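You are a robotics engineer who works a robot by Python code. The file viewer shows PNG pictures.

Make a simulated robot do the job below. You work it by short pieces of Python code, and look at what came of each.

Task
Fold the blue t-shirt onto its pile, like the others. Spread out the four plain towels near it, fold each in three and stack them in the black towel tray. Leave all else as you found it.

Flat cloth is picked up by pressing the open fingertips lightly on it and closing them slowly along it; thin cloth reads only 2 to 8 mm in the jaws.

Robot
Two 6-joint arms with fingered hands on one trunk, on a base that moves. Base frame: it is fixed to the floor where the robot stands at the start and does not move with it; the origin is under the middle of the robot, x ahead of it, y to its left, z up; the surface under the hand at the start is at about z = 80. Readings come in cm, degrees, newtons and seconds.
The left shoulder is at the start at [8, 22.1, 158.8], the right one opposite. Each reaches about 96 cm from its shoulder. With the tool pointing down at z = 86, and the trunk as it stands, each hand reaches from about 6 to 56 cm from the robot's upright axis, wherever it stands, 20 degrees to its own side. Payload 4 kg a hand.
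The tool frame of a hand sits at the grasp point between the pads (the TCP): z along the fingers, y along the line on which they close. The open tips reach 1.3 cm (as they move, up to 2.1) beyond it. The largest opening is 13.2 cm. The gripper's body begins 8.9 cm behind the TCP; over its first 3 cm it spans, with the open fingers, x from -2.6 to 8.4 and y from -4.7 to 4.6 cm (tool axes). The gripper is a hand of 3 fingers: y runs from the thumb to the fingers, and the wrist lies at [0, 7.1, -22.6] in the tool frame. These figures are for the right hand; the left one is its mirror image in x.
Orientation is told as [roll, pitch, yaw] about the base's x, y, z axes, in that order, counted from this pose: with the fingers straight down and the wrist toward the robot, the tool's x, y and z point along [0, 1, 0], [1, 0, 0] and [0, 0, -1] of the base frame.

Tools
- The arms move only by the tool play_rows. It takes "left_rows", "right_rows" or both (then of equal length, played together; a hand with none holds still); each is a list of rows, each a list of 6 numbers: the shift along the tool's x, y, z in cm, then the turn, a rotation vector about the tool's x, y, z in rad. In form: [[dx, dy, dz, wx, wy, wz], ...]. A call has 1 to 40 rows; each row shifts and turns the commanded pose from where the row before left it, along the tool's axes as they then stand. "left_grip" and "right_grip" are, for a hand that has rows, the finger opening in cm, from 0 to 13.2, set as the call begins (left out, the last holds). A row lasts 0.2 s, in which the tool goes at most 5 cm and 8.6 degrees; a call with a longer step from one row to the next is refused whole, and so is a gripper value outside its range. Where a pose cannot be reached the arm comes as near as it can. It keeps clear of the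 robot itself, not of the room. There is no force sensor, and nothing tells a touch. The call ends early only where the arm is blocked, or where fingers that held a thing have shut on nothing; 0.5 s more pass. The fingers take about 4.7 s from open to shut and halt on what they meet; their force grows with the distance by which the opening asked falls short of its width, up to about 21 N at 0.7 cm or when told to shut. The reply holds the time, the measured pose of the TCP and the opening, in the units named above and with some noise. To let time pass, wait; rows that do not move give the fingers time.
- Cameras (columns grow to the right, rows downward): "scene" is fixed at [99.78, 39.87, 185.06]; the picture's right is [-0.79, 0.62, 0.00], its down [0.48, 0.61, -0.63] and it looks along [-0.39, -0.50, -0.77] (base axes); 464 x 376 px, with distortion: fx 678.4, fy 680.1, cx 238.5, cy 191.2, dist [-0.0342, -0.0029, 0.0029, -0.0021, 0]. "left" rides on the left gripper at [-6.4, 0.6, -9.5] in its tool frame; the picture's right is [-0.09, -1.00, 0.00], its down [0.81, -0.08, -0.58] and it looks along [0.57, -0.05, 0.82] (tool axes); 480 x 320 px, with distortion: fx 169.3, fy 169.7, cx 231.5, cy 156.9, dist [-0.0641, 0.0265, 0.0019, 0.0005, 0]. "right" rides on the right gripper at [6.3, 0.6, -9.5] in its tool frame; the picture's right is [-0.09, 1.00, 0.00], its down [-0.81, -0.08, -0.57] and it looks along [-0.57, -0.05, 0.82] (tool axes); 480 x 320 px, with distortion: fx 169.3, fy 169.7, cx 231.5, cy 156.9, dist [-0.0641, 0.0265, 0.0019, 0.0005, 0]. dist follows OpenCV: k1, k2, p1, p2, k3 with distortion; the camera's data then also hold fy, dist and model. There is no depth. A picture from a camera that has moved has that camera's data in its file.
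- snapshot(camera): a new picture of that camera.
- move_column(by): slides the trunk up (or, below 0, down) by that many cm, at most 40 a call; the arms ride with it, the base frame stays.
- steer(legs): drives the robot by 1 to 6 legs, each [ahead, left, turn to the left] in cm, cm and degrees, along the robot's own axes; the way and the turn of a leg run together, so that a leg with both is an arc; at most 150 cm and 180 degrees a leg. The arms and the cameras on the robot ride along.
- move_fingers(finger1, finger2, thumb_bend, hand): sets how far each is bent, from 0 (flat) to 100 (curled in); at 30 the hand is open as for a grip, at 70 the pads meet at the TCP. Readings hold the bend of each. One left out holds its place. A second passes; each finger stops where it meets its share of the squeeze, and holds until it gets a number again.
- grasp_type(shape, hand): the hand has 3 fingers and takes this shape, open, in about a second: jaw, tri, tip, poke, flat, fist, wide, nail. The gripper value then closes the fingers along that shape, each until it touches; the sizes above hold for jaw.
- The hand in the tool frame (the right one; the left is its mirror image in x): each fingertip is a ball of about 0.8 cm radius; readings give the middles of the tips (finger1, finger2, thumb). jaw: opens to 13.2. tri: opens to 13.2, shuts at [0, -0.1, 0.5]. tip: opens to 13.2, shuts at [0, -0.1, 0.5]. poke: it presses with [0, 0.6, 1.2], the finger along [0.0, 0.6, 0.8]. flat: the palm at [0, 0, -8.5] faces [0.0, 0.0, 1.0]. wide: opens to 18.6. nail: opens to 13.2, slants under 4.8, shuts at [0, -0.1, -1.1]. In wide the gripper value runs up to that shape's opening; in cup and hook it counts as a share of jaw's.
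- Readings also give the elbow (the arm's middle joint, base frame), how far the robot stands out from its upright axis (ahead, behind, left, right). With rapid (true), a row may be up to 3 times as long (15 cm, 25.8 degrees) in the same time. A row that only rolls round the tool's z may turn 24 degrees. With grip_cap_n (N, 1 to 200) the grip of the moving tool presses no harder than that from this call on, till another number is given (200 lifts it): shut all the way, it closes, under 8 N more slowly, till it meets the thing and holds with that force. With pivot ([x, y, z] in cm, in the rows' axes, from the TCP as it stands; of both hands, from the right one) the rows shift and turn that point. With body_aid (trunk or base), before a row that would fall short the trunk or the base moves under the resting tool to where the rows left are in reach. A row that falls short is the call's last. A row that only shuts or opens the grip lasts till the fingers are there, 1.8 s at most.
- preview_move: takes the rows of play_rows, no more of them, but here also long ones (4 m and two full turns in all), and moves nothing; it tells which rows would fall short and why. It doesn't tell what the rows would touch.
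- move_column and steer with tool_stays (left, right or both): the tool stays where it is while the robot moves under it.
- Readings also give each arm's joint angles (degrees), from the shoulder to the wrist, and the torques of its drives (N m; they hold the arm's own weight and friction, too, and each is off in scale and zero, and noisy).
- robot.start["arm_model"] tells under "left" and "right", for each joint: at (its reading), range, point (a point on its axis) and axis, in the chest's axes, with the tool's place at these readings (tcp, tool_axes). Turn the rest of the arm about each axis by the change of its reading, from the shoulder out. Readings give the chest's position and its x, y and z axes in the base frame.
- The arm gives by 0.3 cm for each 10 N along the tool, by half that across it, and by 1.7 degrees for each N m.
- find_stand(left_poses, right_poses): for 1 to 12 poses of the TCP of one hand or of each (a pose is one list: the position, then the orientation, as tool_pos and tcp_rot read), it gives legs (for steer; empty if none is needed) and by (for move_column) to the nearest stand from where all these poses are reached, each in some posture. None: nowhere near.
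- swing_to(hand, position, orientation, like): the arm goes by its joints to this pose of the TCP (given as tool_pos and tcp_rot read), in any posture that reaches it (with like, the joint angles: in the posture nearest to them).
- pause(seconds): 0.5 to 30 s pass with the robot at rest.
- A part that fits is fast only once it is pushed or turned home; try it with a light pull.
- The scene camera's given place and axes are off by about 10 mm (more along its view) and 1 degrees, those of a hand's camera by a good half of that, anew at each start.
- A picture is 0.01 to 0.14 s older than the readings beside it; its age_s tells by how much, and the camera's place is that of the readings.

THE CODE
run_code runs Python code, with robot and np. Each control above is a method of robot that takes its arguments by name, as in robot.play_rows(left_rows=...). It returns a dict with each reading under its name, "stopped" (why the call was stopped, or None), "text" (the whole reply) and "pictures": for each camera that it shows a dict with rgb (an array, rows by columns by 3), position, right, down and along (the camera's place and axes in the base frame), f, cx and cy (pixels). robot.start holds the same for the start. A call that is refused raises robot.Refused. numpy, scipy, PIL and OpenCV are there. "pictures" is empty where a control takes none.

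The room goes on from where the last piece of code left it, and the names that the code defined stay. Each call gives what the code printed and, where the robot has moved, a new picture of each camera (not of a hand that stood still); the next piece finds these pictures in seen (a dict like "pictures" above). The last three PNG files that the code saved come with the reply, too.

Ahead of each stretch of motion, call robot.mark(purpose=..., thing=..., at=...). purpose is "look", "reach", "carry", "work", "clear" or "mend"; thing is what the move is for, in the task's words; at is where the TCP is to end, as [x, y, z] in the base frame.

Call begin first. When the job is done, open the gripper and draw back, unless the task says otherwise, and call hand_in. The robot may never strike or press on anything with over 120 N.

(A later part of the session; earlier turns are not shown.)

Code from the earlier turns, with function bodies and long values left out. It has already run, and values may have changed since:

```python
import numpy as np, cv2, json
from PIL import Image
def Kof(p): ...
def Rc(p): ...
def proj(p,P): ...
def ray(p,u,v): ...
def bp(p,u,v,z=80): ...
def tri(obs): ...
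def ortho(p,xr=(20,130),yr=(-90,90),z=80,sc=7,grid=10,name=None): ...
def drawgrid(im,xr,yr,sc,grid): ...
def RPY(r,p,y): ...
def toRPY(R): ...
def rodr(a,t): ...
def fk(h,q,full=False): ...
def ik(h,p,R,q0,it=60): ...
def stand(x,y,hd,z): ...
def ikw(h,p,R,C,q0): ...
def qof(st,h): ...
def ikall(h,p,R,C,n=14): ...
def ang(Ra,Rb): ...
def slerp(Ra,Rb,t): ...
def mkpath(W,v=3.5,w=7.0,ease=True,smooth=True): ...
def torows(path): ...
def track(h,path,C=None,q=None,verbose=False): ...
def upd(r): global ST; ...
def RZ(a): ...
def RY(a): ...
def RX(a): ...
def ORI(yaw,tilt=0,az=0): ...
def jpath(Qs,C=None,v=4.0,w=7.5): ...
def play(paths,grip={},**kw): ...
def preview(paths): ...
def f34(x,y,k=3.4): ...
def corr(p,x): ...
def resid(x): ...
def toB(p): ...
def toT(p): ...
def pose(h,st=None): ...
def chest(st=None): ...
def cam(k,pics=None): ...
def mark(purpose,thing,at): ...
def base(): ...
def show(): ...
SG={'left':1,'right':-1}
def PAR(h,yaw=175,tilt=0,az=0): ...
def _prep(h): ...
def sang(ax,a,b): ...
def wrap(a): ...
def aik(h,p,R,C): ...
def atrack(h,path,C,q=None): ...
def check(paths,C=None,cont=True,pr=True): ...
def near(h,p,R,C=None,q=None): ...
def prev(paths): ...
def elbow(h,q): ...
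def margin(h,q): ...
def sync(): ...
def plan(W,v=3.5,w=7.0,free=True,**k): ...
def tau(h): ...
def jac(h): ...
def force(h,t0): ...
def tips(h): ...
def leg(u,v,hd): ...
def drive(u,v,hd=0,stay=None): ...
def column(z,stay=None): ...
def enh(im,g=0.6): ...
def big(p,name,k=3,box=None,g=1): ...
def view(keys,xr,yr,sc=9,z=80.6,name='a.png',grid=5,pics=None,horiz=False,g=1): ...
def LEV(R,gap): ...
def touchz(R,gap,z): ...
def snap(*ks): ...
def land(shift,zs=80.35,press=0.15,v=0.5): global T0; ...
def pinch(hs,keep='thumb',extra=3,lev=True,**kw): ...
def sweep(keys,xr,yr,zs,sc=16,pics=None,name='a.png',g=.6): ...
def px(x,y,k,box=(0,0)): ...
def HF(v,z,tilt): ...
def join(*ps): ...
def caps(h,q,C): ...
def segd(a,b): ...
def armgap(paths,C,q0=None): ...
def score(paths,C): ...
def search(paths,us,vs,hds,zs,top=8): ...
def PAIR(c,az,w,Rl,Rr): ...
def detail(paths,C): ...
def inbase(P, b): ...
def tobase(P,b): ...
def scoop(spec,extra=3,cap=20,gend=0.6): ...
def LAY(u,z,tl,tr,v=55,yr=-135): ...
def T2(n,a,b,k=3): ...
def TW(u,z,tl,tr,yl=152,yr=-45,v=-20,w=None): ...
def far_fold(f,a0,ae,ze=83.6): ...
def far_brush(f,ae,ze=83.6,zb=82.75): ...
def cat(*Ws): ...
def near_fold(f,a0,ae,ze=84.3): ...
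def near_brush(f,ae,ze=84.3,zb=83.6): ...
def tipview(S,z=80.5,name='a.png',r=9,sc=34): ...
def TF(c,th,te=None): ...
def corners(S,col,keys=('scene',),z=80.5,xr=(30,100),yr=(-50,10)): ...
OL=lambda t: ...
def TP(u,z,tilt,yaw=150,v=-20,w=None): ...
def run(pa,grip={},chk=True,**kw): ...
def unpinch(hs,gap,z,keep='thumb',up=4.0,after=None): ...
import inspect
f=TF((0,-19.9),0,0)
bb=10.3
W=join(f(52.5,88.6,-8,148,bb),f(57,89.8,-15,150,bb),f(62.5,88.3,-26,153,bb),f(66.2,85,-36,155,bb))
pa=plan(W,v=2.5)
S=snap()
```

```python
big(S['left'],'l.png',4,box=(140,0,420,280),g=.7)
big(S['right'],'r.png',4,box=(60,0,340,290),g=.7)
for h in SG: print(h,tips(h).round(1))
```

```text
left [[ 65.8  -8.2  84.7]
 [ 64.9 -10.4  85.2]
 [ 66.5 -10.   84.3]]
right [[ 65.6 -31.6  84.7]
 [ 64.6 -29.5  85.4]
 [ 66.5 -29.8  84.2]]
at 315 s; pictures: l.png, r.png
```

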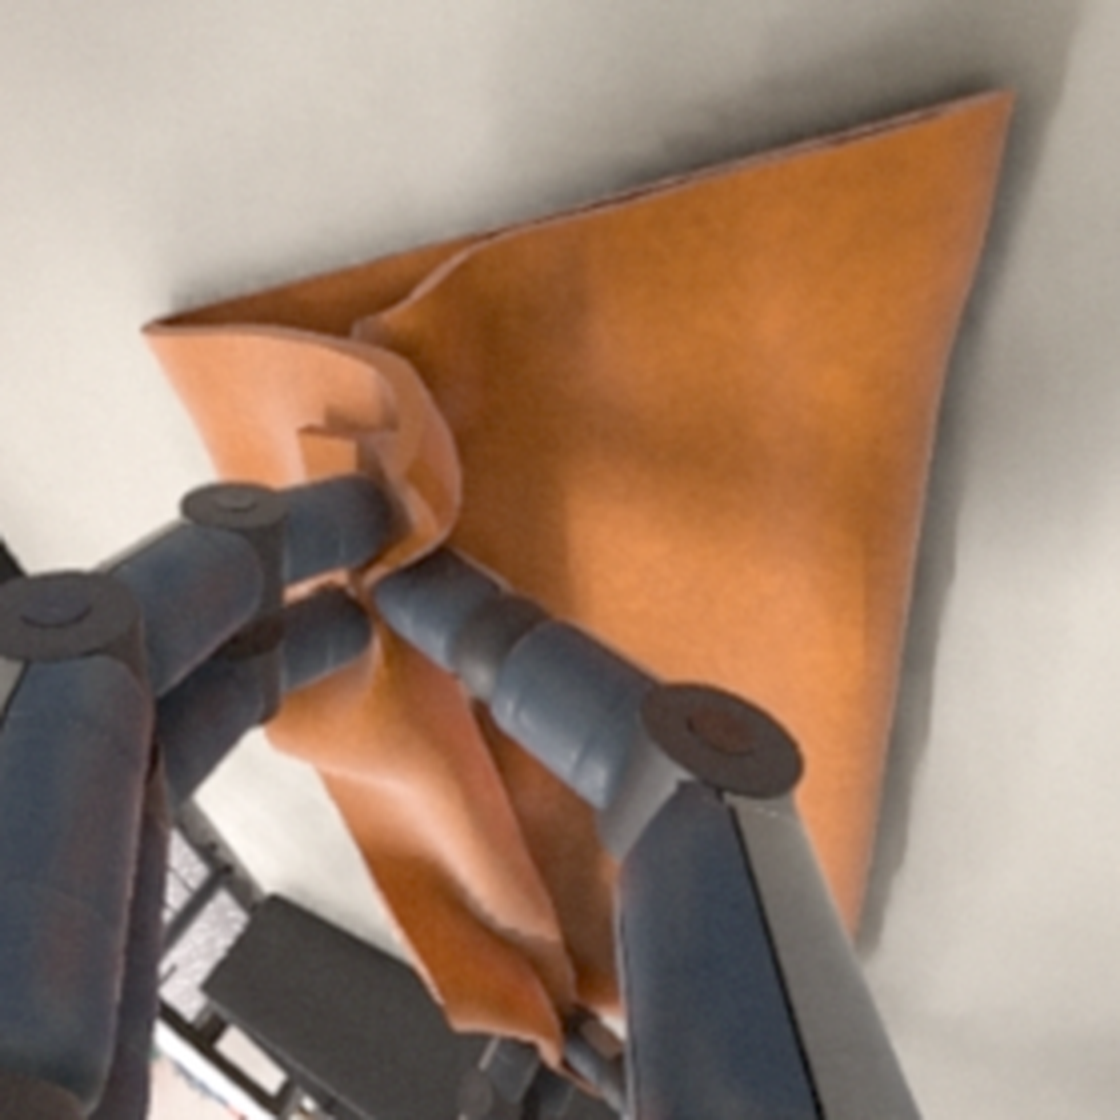

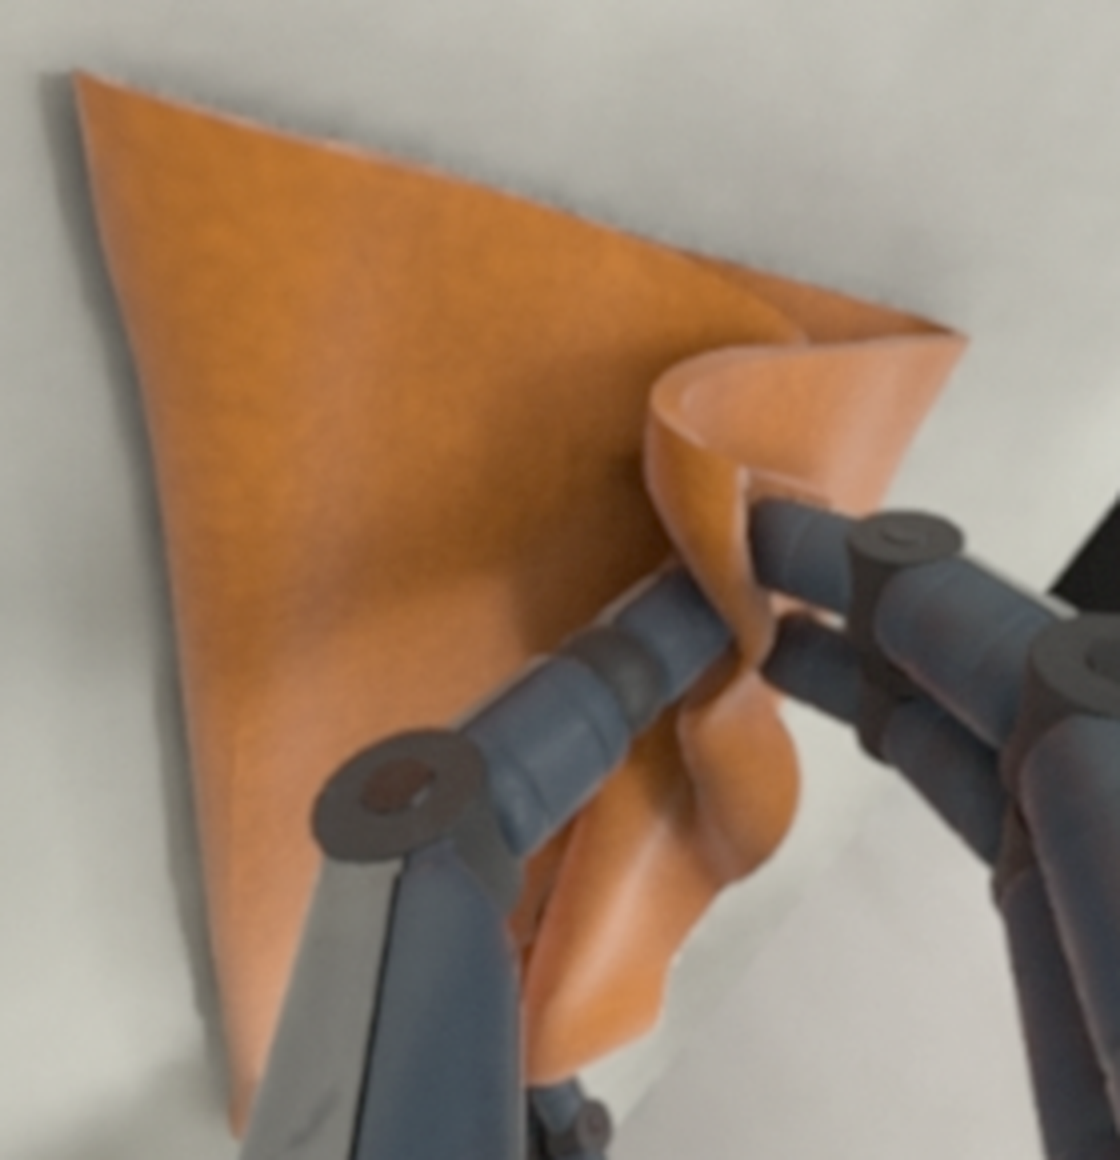

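```python
W=join(f(66.6,85.4,-29,155,bb),f(67.9,85.0,-14,155,bb+.2),f(70,84.3,-2,156,bb+.6),f(73,84.0,0,156,bb+1.0),f(76,84.0,0,156,bb+1.4),f(77,88,3,154,bb+1.4))
pa=plan(W,v=1.3,w=5)
check(pa)
mark('work','orange towel: let go and smooth the hem',[77,-19.9,88])
run(pa,{'left':3.5,'right':3.5})
show()
S=snap()
big(S['scene'],'s.png',2.5)
view(['left','right'],(52,82),(-40,0),sc=18,z=82,pics=S,name='a.png',g=.8,horiz=True)
```

```text
left n 17 margin 3 (row 0 j6) maxstep 5 q0 [-8.0, 33.0, 60.0, 15.0, -90.0, 169.0] qend [-7.0, 25.0, 79.0, 13.0, -63.0, 160.0] elbow zmin 103 wrist umax 74 zmin 107
right n 17 margin 3 (row 0 j6) maxstep 5 q0 [-9.0, 34.0, 59.0, 16.0, -89.0, 169.0] qend [-8.0, 25.0, 78.0, 13.0, -63.0, 160.0] elbow zmin 103 wrist umax 74 zmin 107
t 319.3 stopped None base(T) [  8.4 -20.3  -0.4] chest z 138.16
  left [77.02 -8.17 87.87] z [ 0.05 -0.   -1.  ] y [-0.9   0.43 -0.05] gap 3.55 q [-7.0, 24.0, 80.0, 13.0, -63.0, 160.0]
  right [ 77.04 -31.67  88.04] z [ 0.05 -0.   -1.  ] y [-0.9  -0.44 -0.05] gap 3.55 q [-8.0, 25.0, 80.0, 12.0, -63.0, 160.0]
at 319 s; pictures: scene, right, left, s.png, a.png
```

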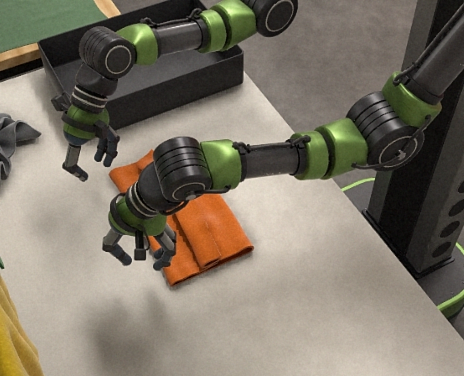

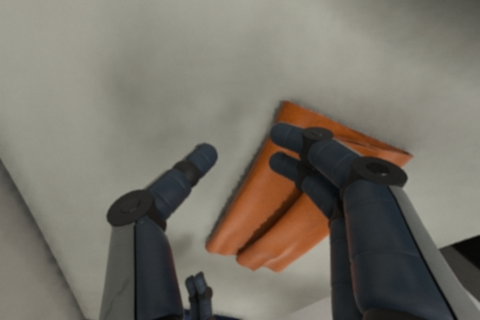

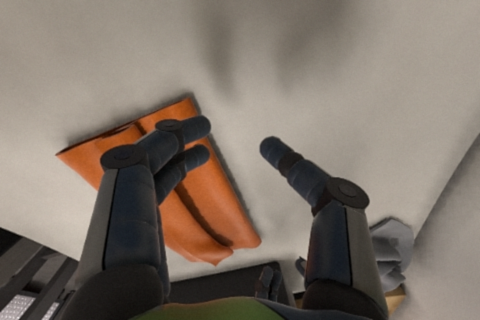

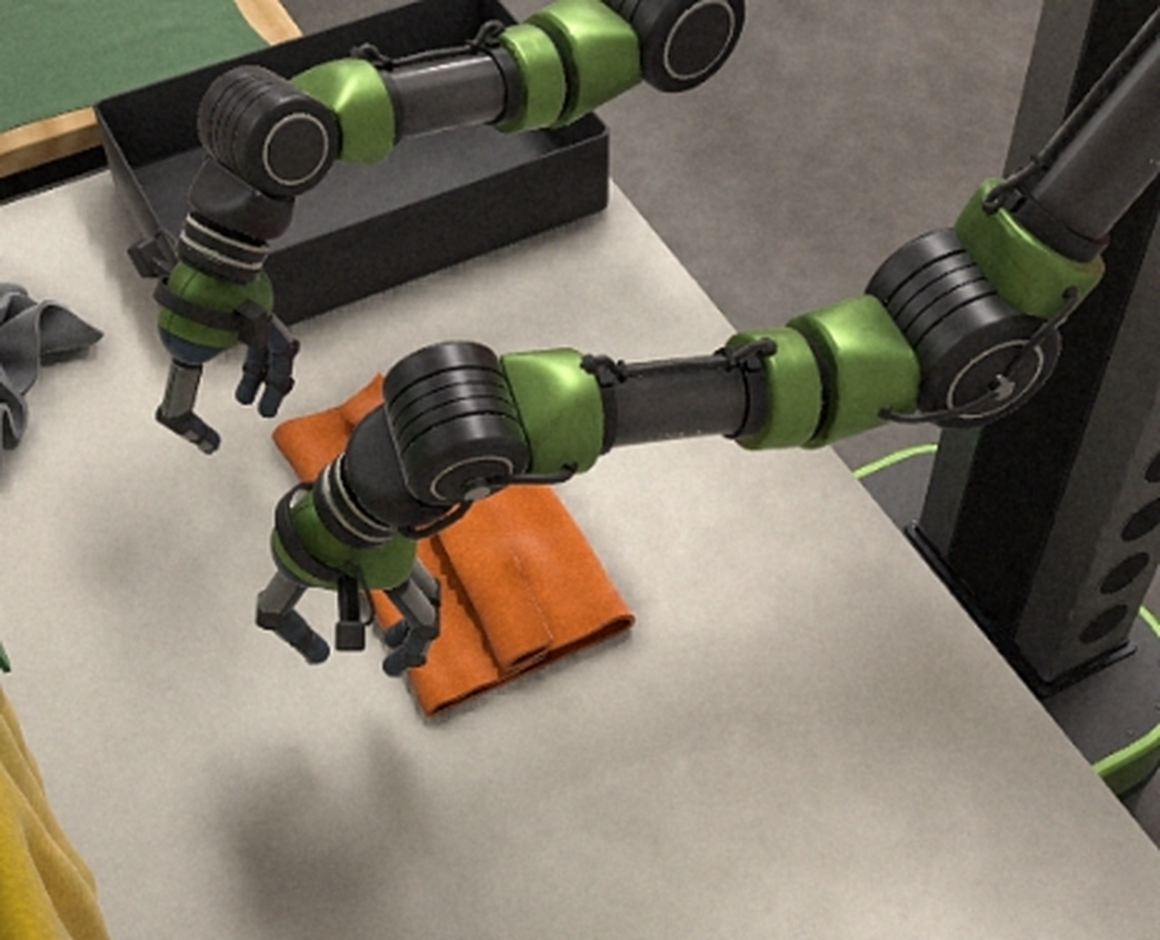

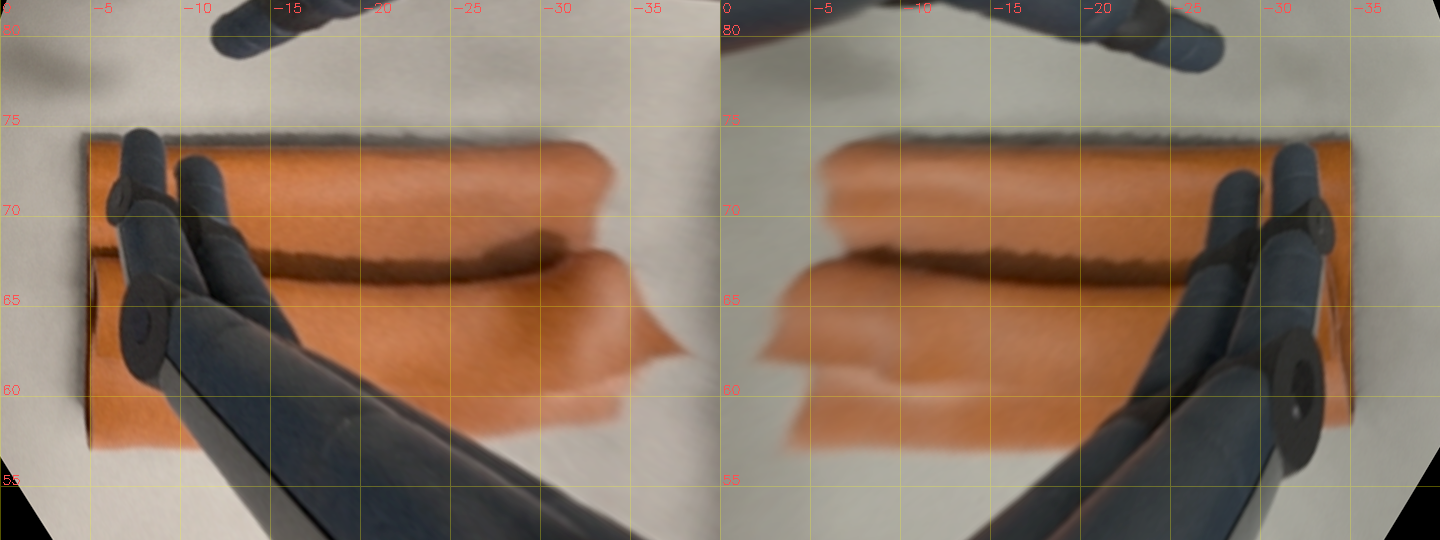

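```python
big(S['left'],'l.png',6,box=(45,80,275,280),g=.7)
big(S['right'],'r.png',6,box=(195,85,425,285),g=.7)
big(S['scene'],'s.png',7,box=(100,135,265,295),g=.8)
```

```text
at 319 s; pictures: l.png, r.png, s.png
```

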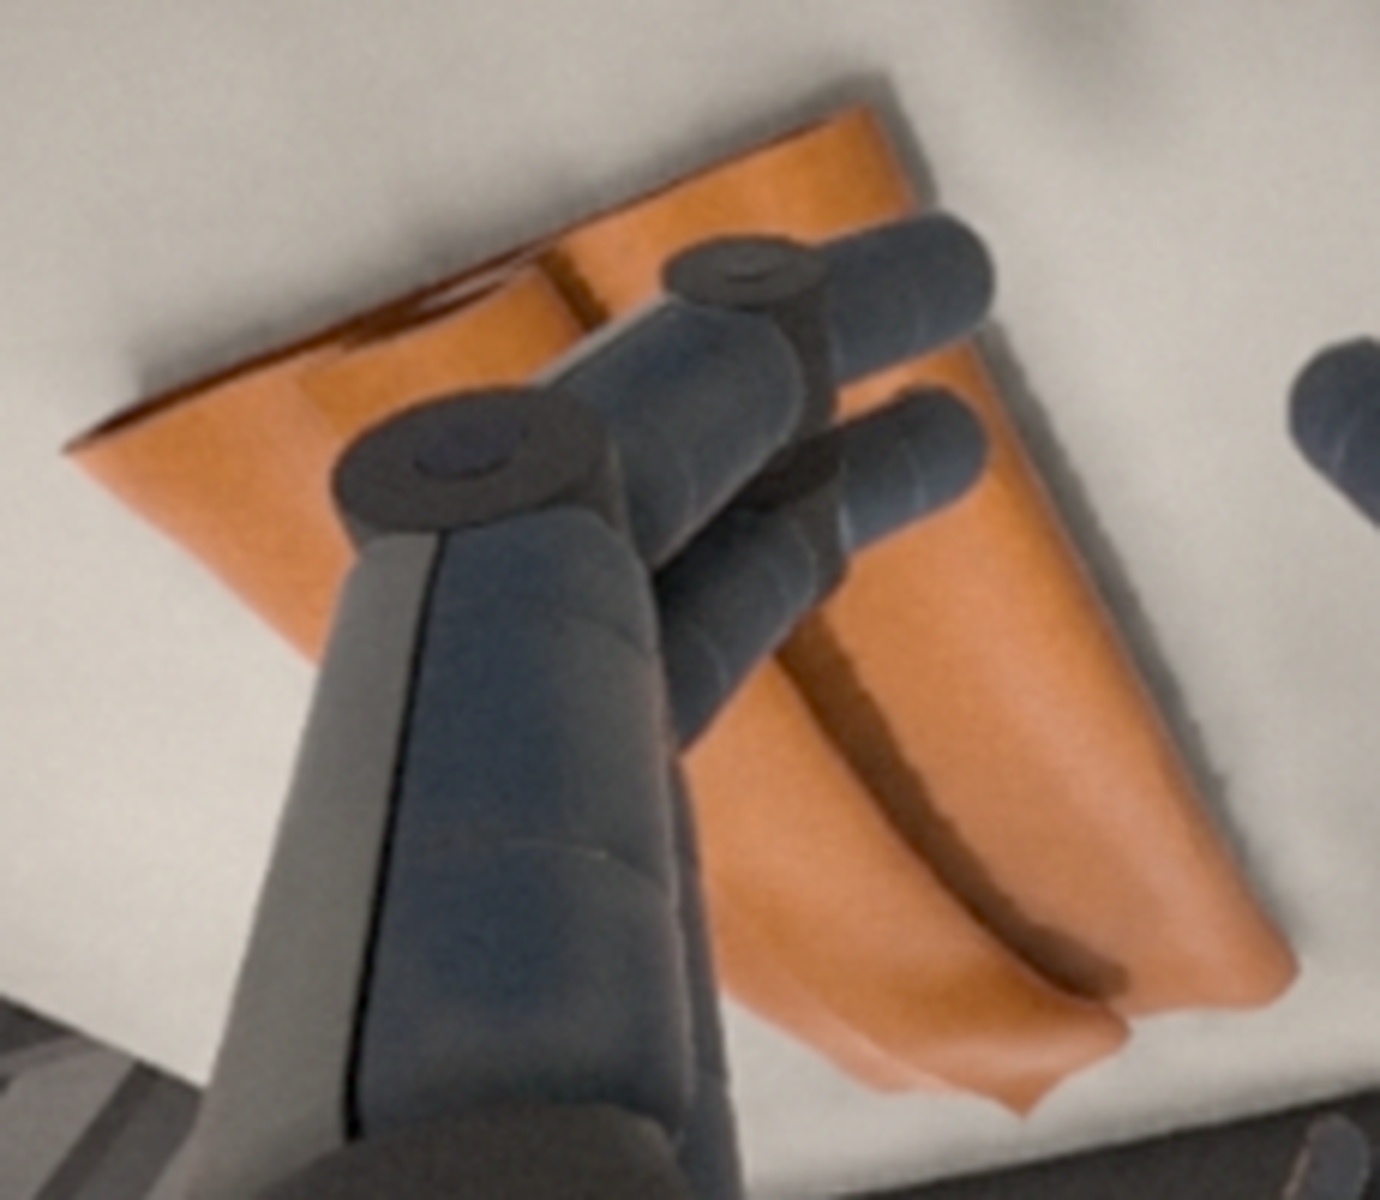

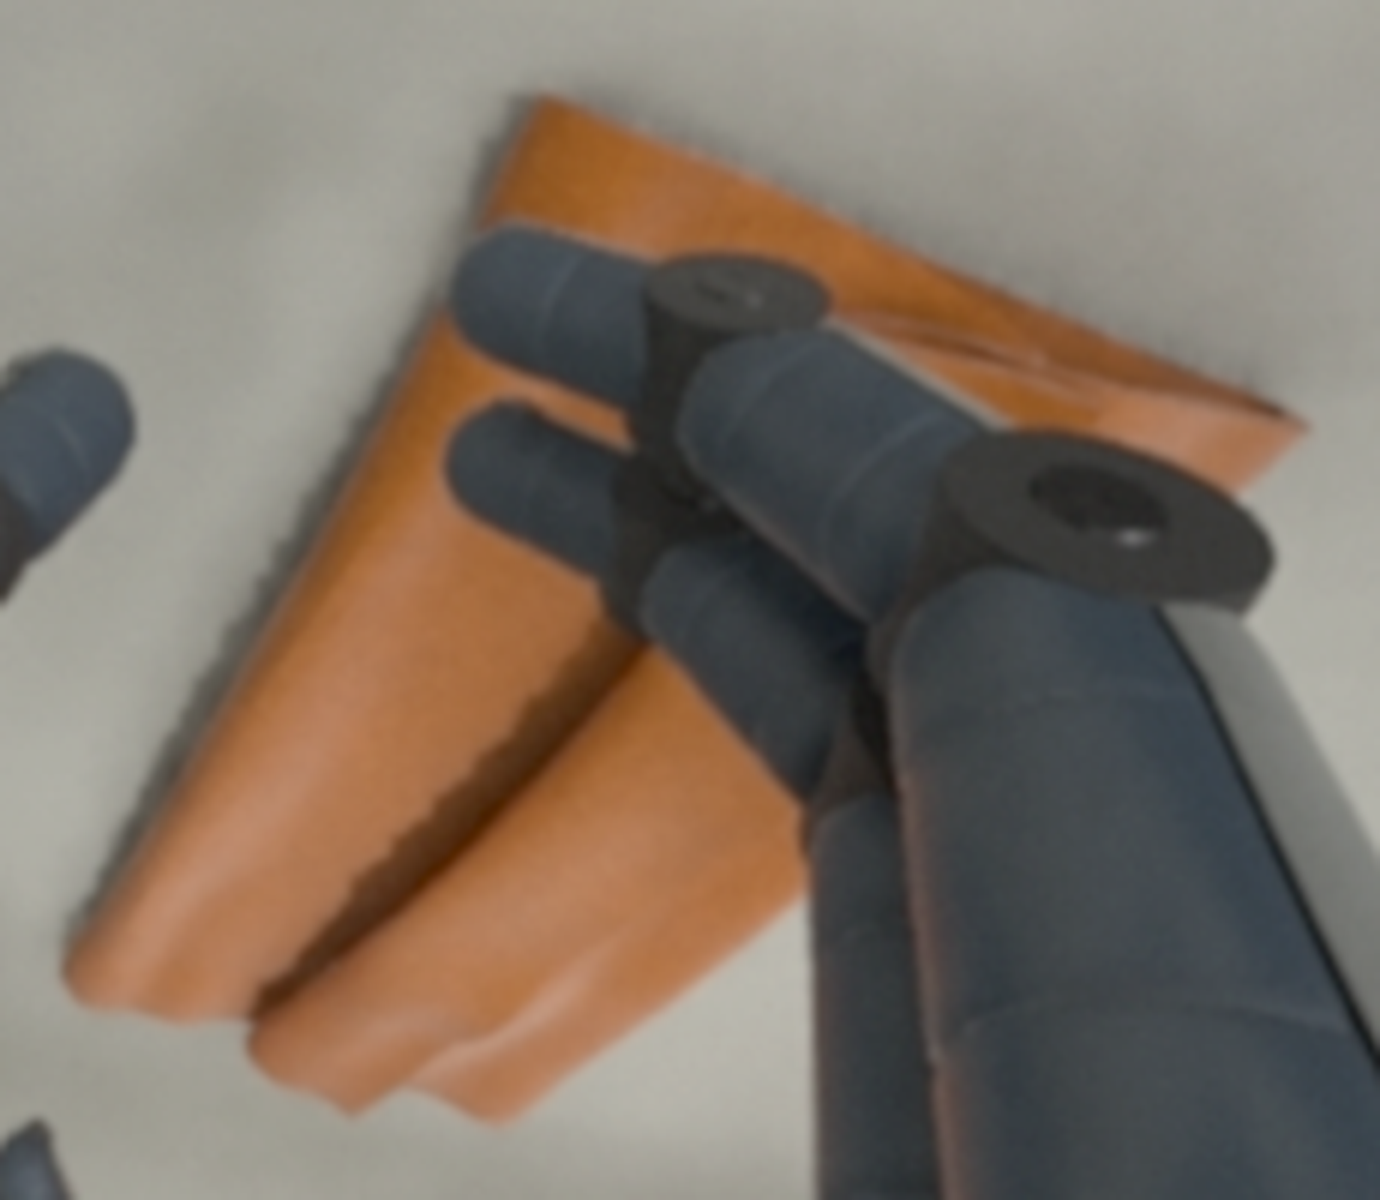

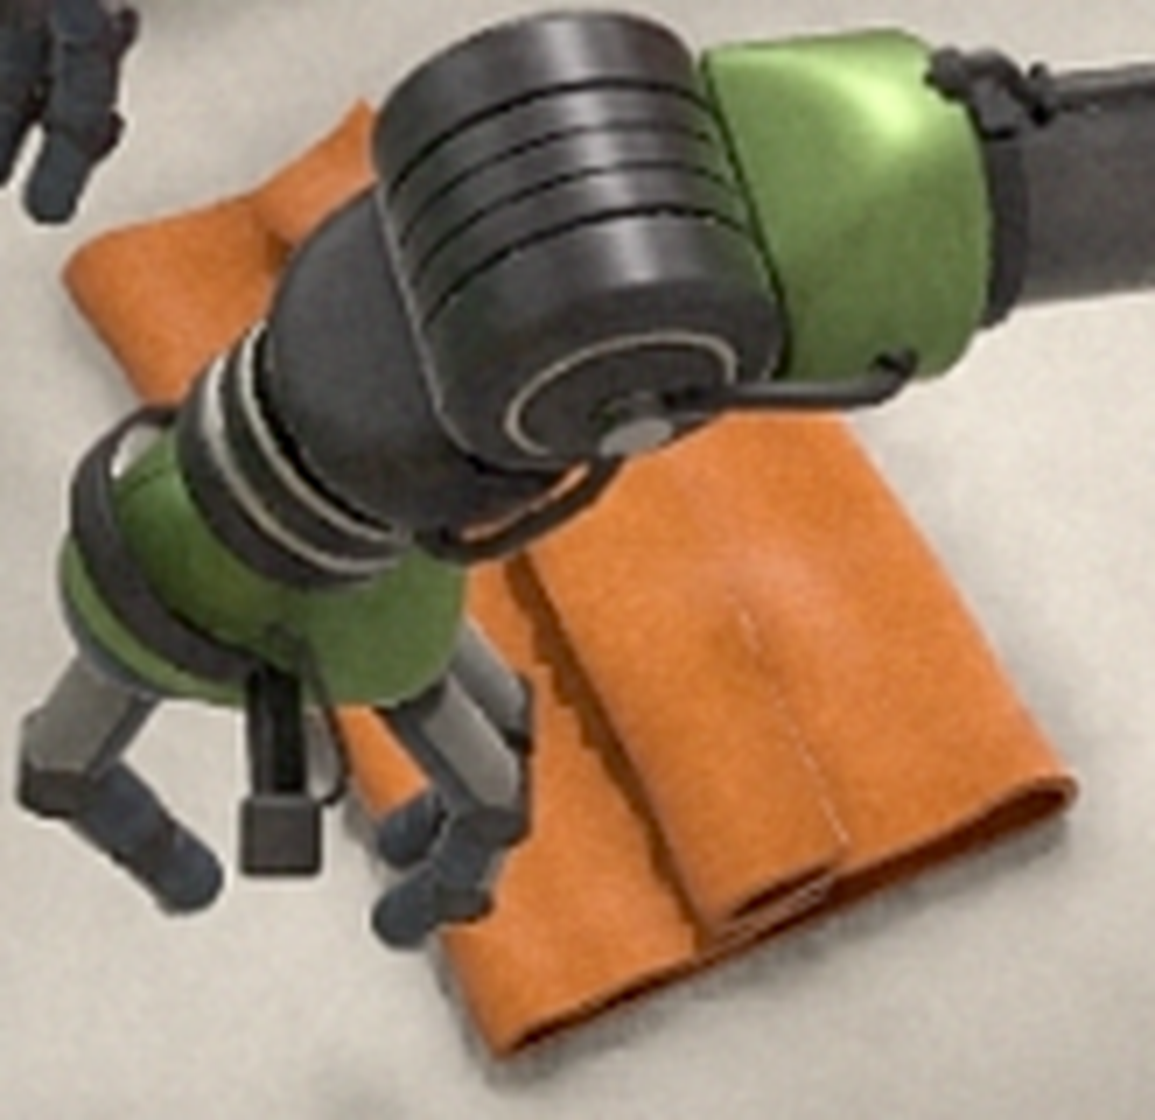

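```python
cl,cr,cs=cam('left',S),cam('right',S),cam('scene',S)
PL=lambda x,y:(cl,*px(x,y,6,(45,80))); PR=lambda x,y:(cr,*px(x,y,6,(195,85))); PS=lambda x,y:(cs,*px(x,y,7,(100,135)))
for n,o in [('band L corner',[PL(298,372),PR(352,1112),PS(847,850)]),('band R corner',[PL(1024,1118),PS(365,100)]),('band R corner 3',[PL(1024,1118),PS(365,100),PR(1100,400)]),('band fold L',[PL(535,268),PR(250,1045),PS(712,932)]),('near fold L',[PL(62,452),PR(497,1125),PS(1076,790)]),('far fold L',[PL(868,103),PR(65,970),PS(497,1052)]),('far fold R',[PL(1298,970),PR(545,92),PS(62,272)])]:
    X,e=tri(o); print(n,X.round(1),e)
```

```text
band L corner [63.6 -5.1 83.1] [array([0.3, 0.2]), array([-0.1,  0. ]), array([0.2, 0. ])]
band R corner [ 64.2 -34.   83.8] [array([-0.2, -0. ]), array([-0.2, -0. ])]
band R corner 3 [ 64.1 -34.4  83.6] [array([-0.1, -0.4]), array([-0.1, -0.7]), array([-1.2,  0.2])]
band fold L [67.4 -5.3 81.8] [array([-1.1,  0.9]), array([-0.7, -0.6]), array([ 0.2, -0. ])]
near fold L [57.5 -4.6 82.3] [array([-2.4, -2.4]), array([1.3, 0.1]), array([-1.6, -0.2])]
far fold L [73.7 -5.2 80.9] [array([-1.3,  1.5]), array([-0.2, -0. ]), array([-0.5,  0.8])]
far fold R [ 73.7 -34.8  80.7] [array([ 0.1, -0.2]), array([0.2, 0.2]), array([-0.1, -0.1])]
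at 319 s; pictures: none, as the robot has not moved
```

```python
def FS(uf,zb,yaw=153,gap=6.0,vl=-7.4,vr=-32.2,tilt=0):
    "pose pair from the place of the two fingertips (u, bottom z)"
    out={}
    for h,v,y in (('left',vl,yaw),('right',vr,-yaw)):
        R=ORI(y,tilt,0); out[h]=(np.array([uf,v,zb+0.8])-R@[0,gap/2+.8,.55],R)
    return out
W=join(FS(67,86.3),FS(61.8,84.6),FS(61.3,83.0),FS(62.2,82.4),FS(64.2,82.4),FS(66,82.25))
pa=plan(W,v=[3,2.5,1.5,1,1,1],w=5)
check(pa)
mark('mend','orange towel: stroke the doubled hem flat',pa['left'][-1][0]*.5+pa['right'][-1][0]*.5)
T0={h:tau(h) for h in SG}
run(pa,{'left':6,'right':6})
show()
for h in SG: print(tips(h).round(1),force(h,T0[h]))
S=snap()
big(S['scene'],'s.png',5,box=(80,110,280,310),g=.8)
Image.fromarray(np.hstack([cv2.resize(enh(S['left']['rgb'],.7)[20:300,100:380],None,fx=2.6,fy=2.6,interpolation=cv2.INTER_CUBIC),cv2.resize(enh(S['right']['rgb'],.7)[20:300,100:380],None,fx=2.6,fy=2.6,interpolation=cv2.INTER_CUBIC)])).save('a.png')
```

```text
left n 13 margin 9 (row 5 j6) maxstep 5 q0 [-7.0, 25.0, 79.0, 13.0, -63.0, 160.0] qend [-9.0, 14.0, 88.0, 12.0, -64.0, 161.0] elbow zmin 101 wrist umax 70 zmin 106
right n 13 margin 8 (row 6 j6) maxstep 5 q0 [-8.0, 25.0, 78.0, 13.0, -63.0, 160.0] qend [-11.0, 15.0, 87.0, 12.0, -64.0, 162.0] elbow zmin 102 wrist umax 70 zmin 106
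t 322.3 stopped None base(T) [  8.4 -20.3  -0.4] chest z 138.16
  left [69.41 -9.11 83.63] z [ 0.  0. -1.] y [-0.89  0.46 -0.  ] gap 5.9 q [-9.0, 14.0, 89.0, 12.0, -64.0, 160.0]
  right [ 69.35 -30.48  83.61] z [ 0. -0. -1.] y [-0.89 -0.45 -0.  ] gap 6.0 q [-11.0, 14.0, 88.0, 11.0, -64.0, 162.0]
[[ 66.6  -6.3  83.1]
 [ 65.5  -8.4  83.2]
 [ 72.9 -10.9  83.3]] [ 3.5 -0.6  1.4]
[[ 66.5 -33.3  83.1]
 [ 65.4 -31.1  83.1]
 [ 72.9 -28.7  83.2]] [4.3 0.7 0.8]
at 322 s; pictures: scene, right, left, s.png, a.png
```

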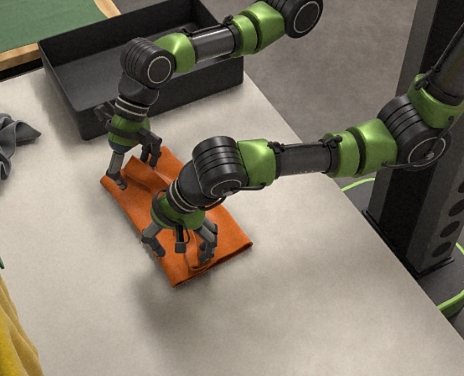

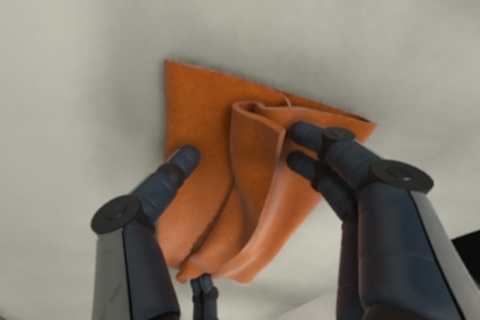

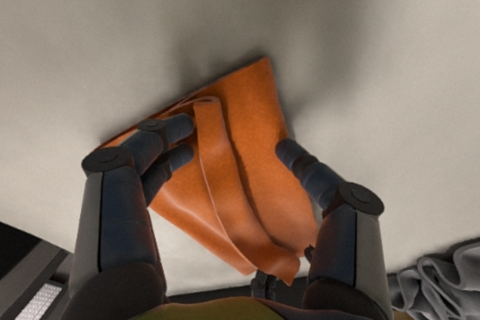

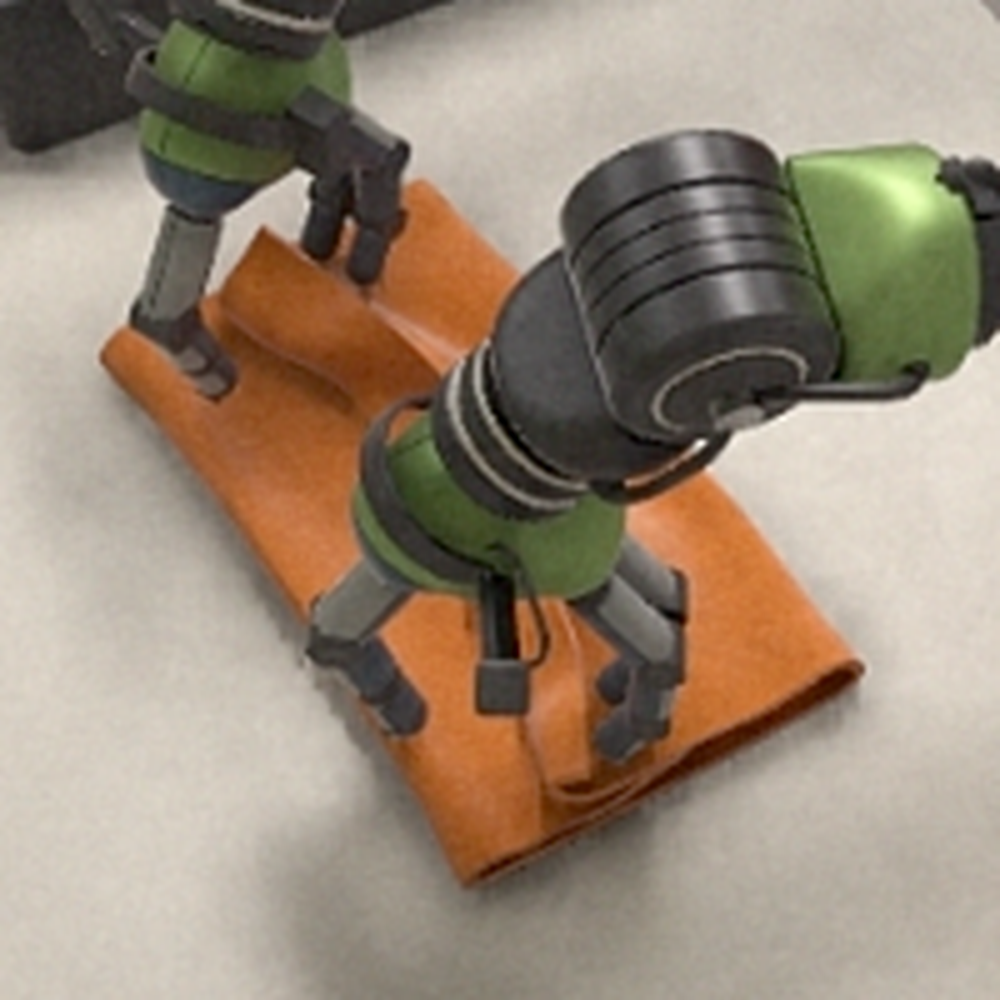

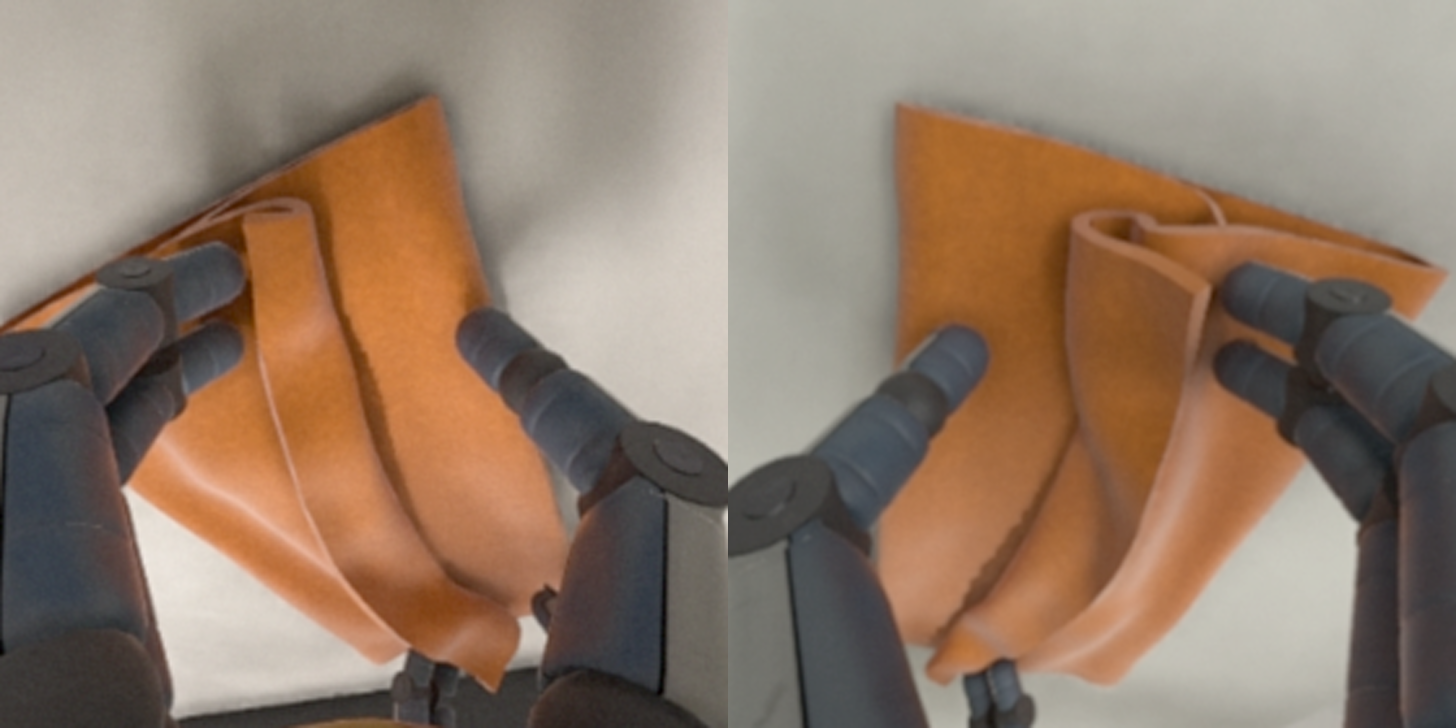

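```python
W=join(FS(68,82.3),FS(71,82.35),FS(73.5,82.5),FS(74.2,85.0))
pa=plan(W,v=1.3,w=5,free=False)
check(pa)
mark('mend','orange towel: stroke the doubled hem flat',pa['left'][-1][0]*.5+pa['right'][-1][0]*.5)
run(pa)
show()
def handpics(S,name='a.png',box=(20,300,100,380),k=2.6,g=.7):
    Image.fromarray(np.hstack([cv2.resize(enh(S[h]['rgb'],g)[box[0]:box[1],box[2]:box[3]],None,fx=k,fy=k,interpolation=cv2.INTER_CUBIC) for h in ('left','right') if h in S])).save(name)
S=snap()
big(S['scene'],'s.png',5,box=(80,110,280,310),g=.8)
handpics(S,box=(20,300,60,420),k=2.2)
view(['left','right'],(52,82),(-40,0),sc=18,z=82,pics=S,name='b.png',g=.8,horiz=True)
```

```text
left n 10 margin 11 (row 0 j6) maxstep 4 q0 [-9.0, 14.0, 88.0, 12.0, -64.0, 161.0] qend [-8.0, 28.0, 72.0, 14.0, -62.0, 159.0] elbow zmin 103 wrist umax 71 zmin 106
right n 10 margin 10 (row 0 j6) maxstep 4 q0 [-11.0, 15.0, 87.0, 12.0, -63.0, 162.0] qend [-9.0, 28.0, 71.0, 13.0, -62.0, 160.0] elbow zmin 103 wrist umax 71 zmin 106
t 324.7 stopped None base(T) [  8.4 -20.3  -0.4] chest z 138.15
  left [77.63 -9.12 86.41] z [ 0.  0. -1.] y [-0.89  0.46 -0.  ] gap 5.9 q [-8.0, 27.0, 74.0, 14.0, -63.0, 158.0]
  right [ 77.61 -30.48  86.32] z [ 0. -0. -1.] y [-0.89 -0.45  0.  ] gap 6.0 q [-9.0, 28.0, 72.0, 13.0, -62.0, 160.0]
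at 325 s; pictures: scene, right, left, s.png, a.png, b.png
```

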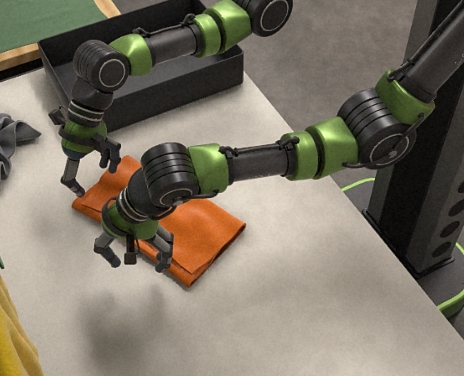

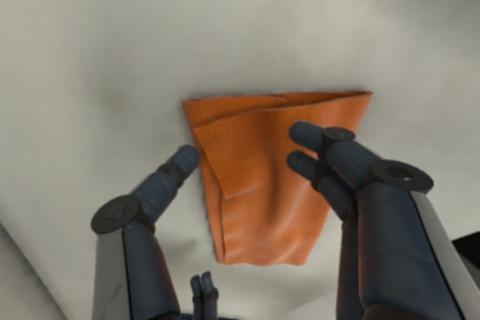

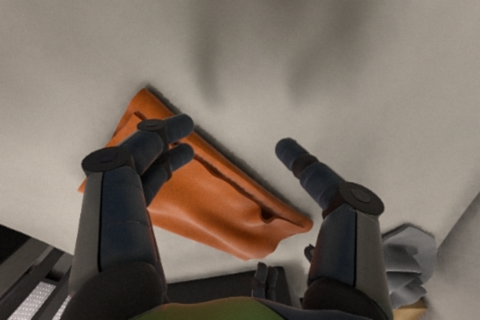

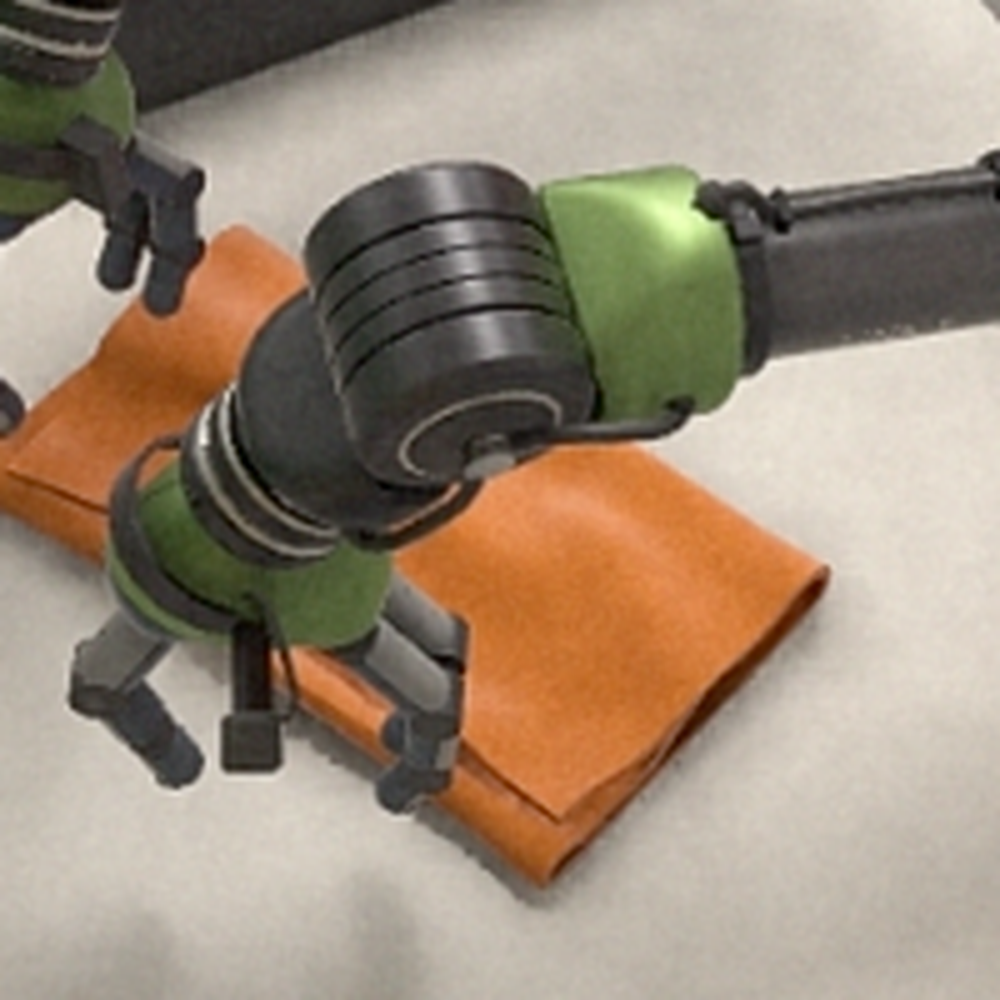

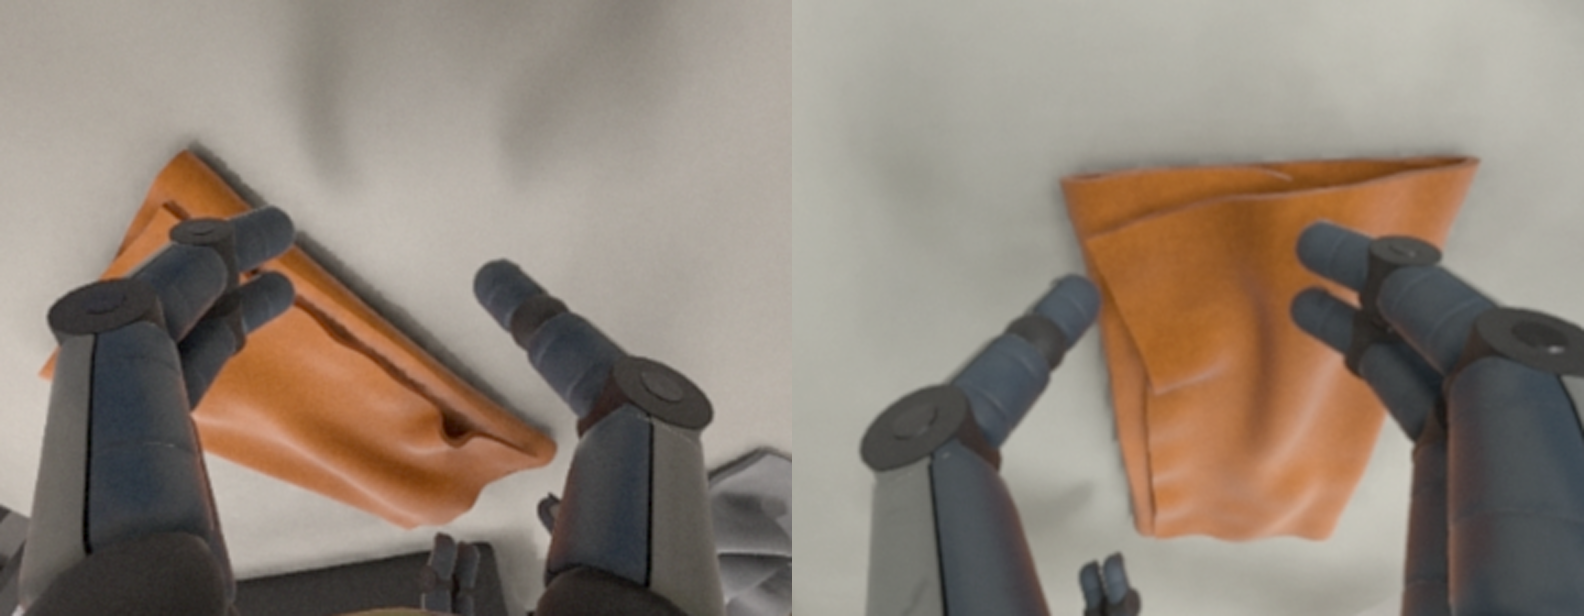

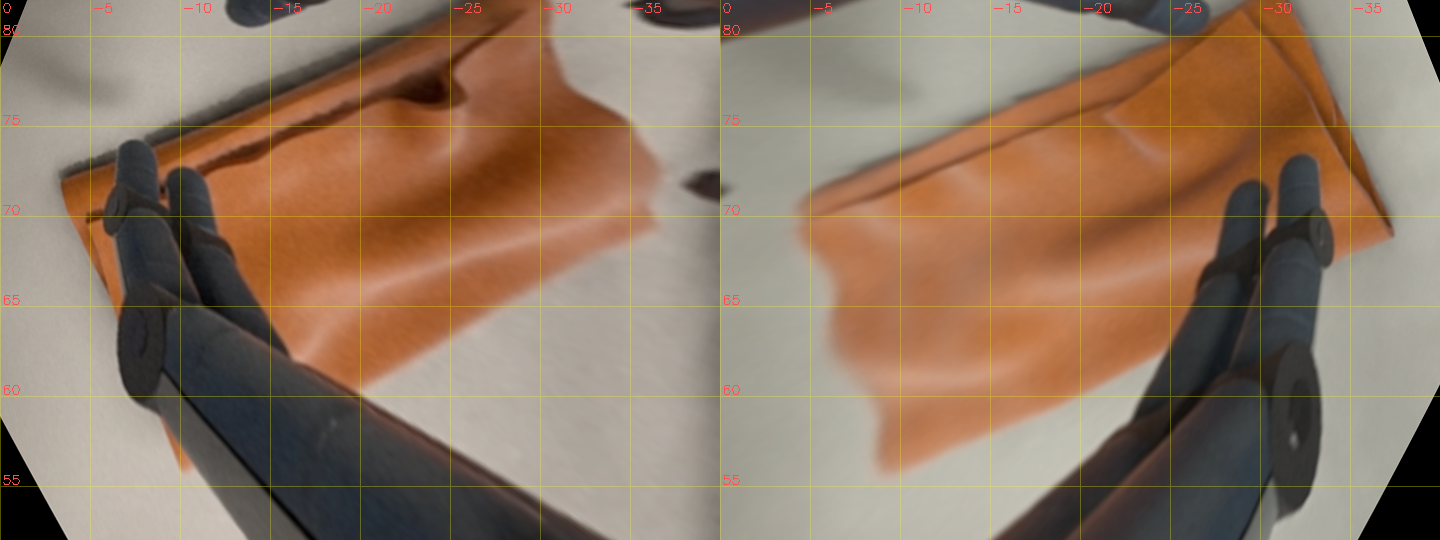

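```python
def PK(c,az,z,tilt,yl,yr,w=17.):
    return PAIR([c[0],c[1],z],az,w,ORI(az+yl,tilt,az),ORI(az+yr,tilt,az))
def laypath(yl,yr,az=-90,uc=55.7):
    s=np.sign(az); vc=-58.6-s*1.0
    vs=[vc-s*7.5,vc-s*7.0,vc-s*1,vc+s*4.8,vc+s*6.5,vc+s*4]; zs=[107,95,90,83,83,102]; ts=[0,0,5,10,10,5]
    return join(*[PK((uc,v),az,z,t,yl,yr) for v,z,t in zip(vs,zs,ts)])
import time
t0=time.time()
for yl,yr in [(153,-25),(153,0),(165,-15),(153,-135)]:
    print(yl,yr); o=search(laypath(yl,yr),[4,10,16],[-26,-32,-38,-44],[-20,-35,-50],[138,146],top=6)
print(time.time()-t0)
```

```text
153 -25
[(3.0, 5.1, 10, -32, -20, 146), (2.4, 5.1, 10, -26, -35, 146), (2.3, 5.1, 4, -26, -50, 146), (2.3, 5.1, 4, -32, -35, 146), (2.0, 5.1, 10, -26, -50, 146), (1.8, 5.1, 16, -32, -35, 146)]
153 0
[(-2.9, 3.8, 4, -32, -50, 146), (-3.0, 3.8, 4, -38, -35, 146), (-3.1, 3.8, 4, -26, -50, 146), (-3.1, 3.8, 4, -44, -20, 146), (-4.4, 3.8, 4, -32, -35, 146), (-4.7, 3.8, 10, -44, -20, 146)]
165 -15
[(4.6, 4.4, 4, -26, -50, 146), (4.1, 4.4, 4, -38, -20, 146), (3.8, 4.4, 4, -32, -35, 146), (3.2, 4.4, 4, -32, -50, 146), (3.2, 4.4, 4, -38, -35, 146), (3.1, 4.0, 4, -44, -20, 146)]
153 -135
[(6.8, 6.1, 10, -26, -35, 146), (6.8, 6.8, 16, -26, -35, 146), (4.5, 6.2, 16, -32, -20, 146), (3.7, 4.7, 10, -32, -20, 146), (2.8, 6.8, 16, -26, -50, 146), (2.3, 3.8, 4, -26, -50, 146)]
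3.192605495452881
at 325 s; pictures: none, as the robot has not moved
```

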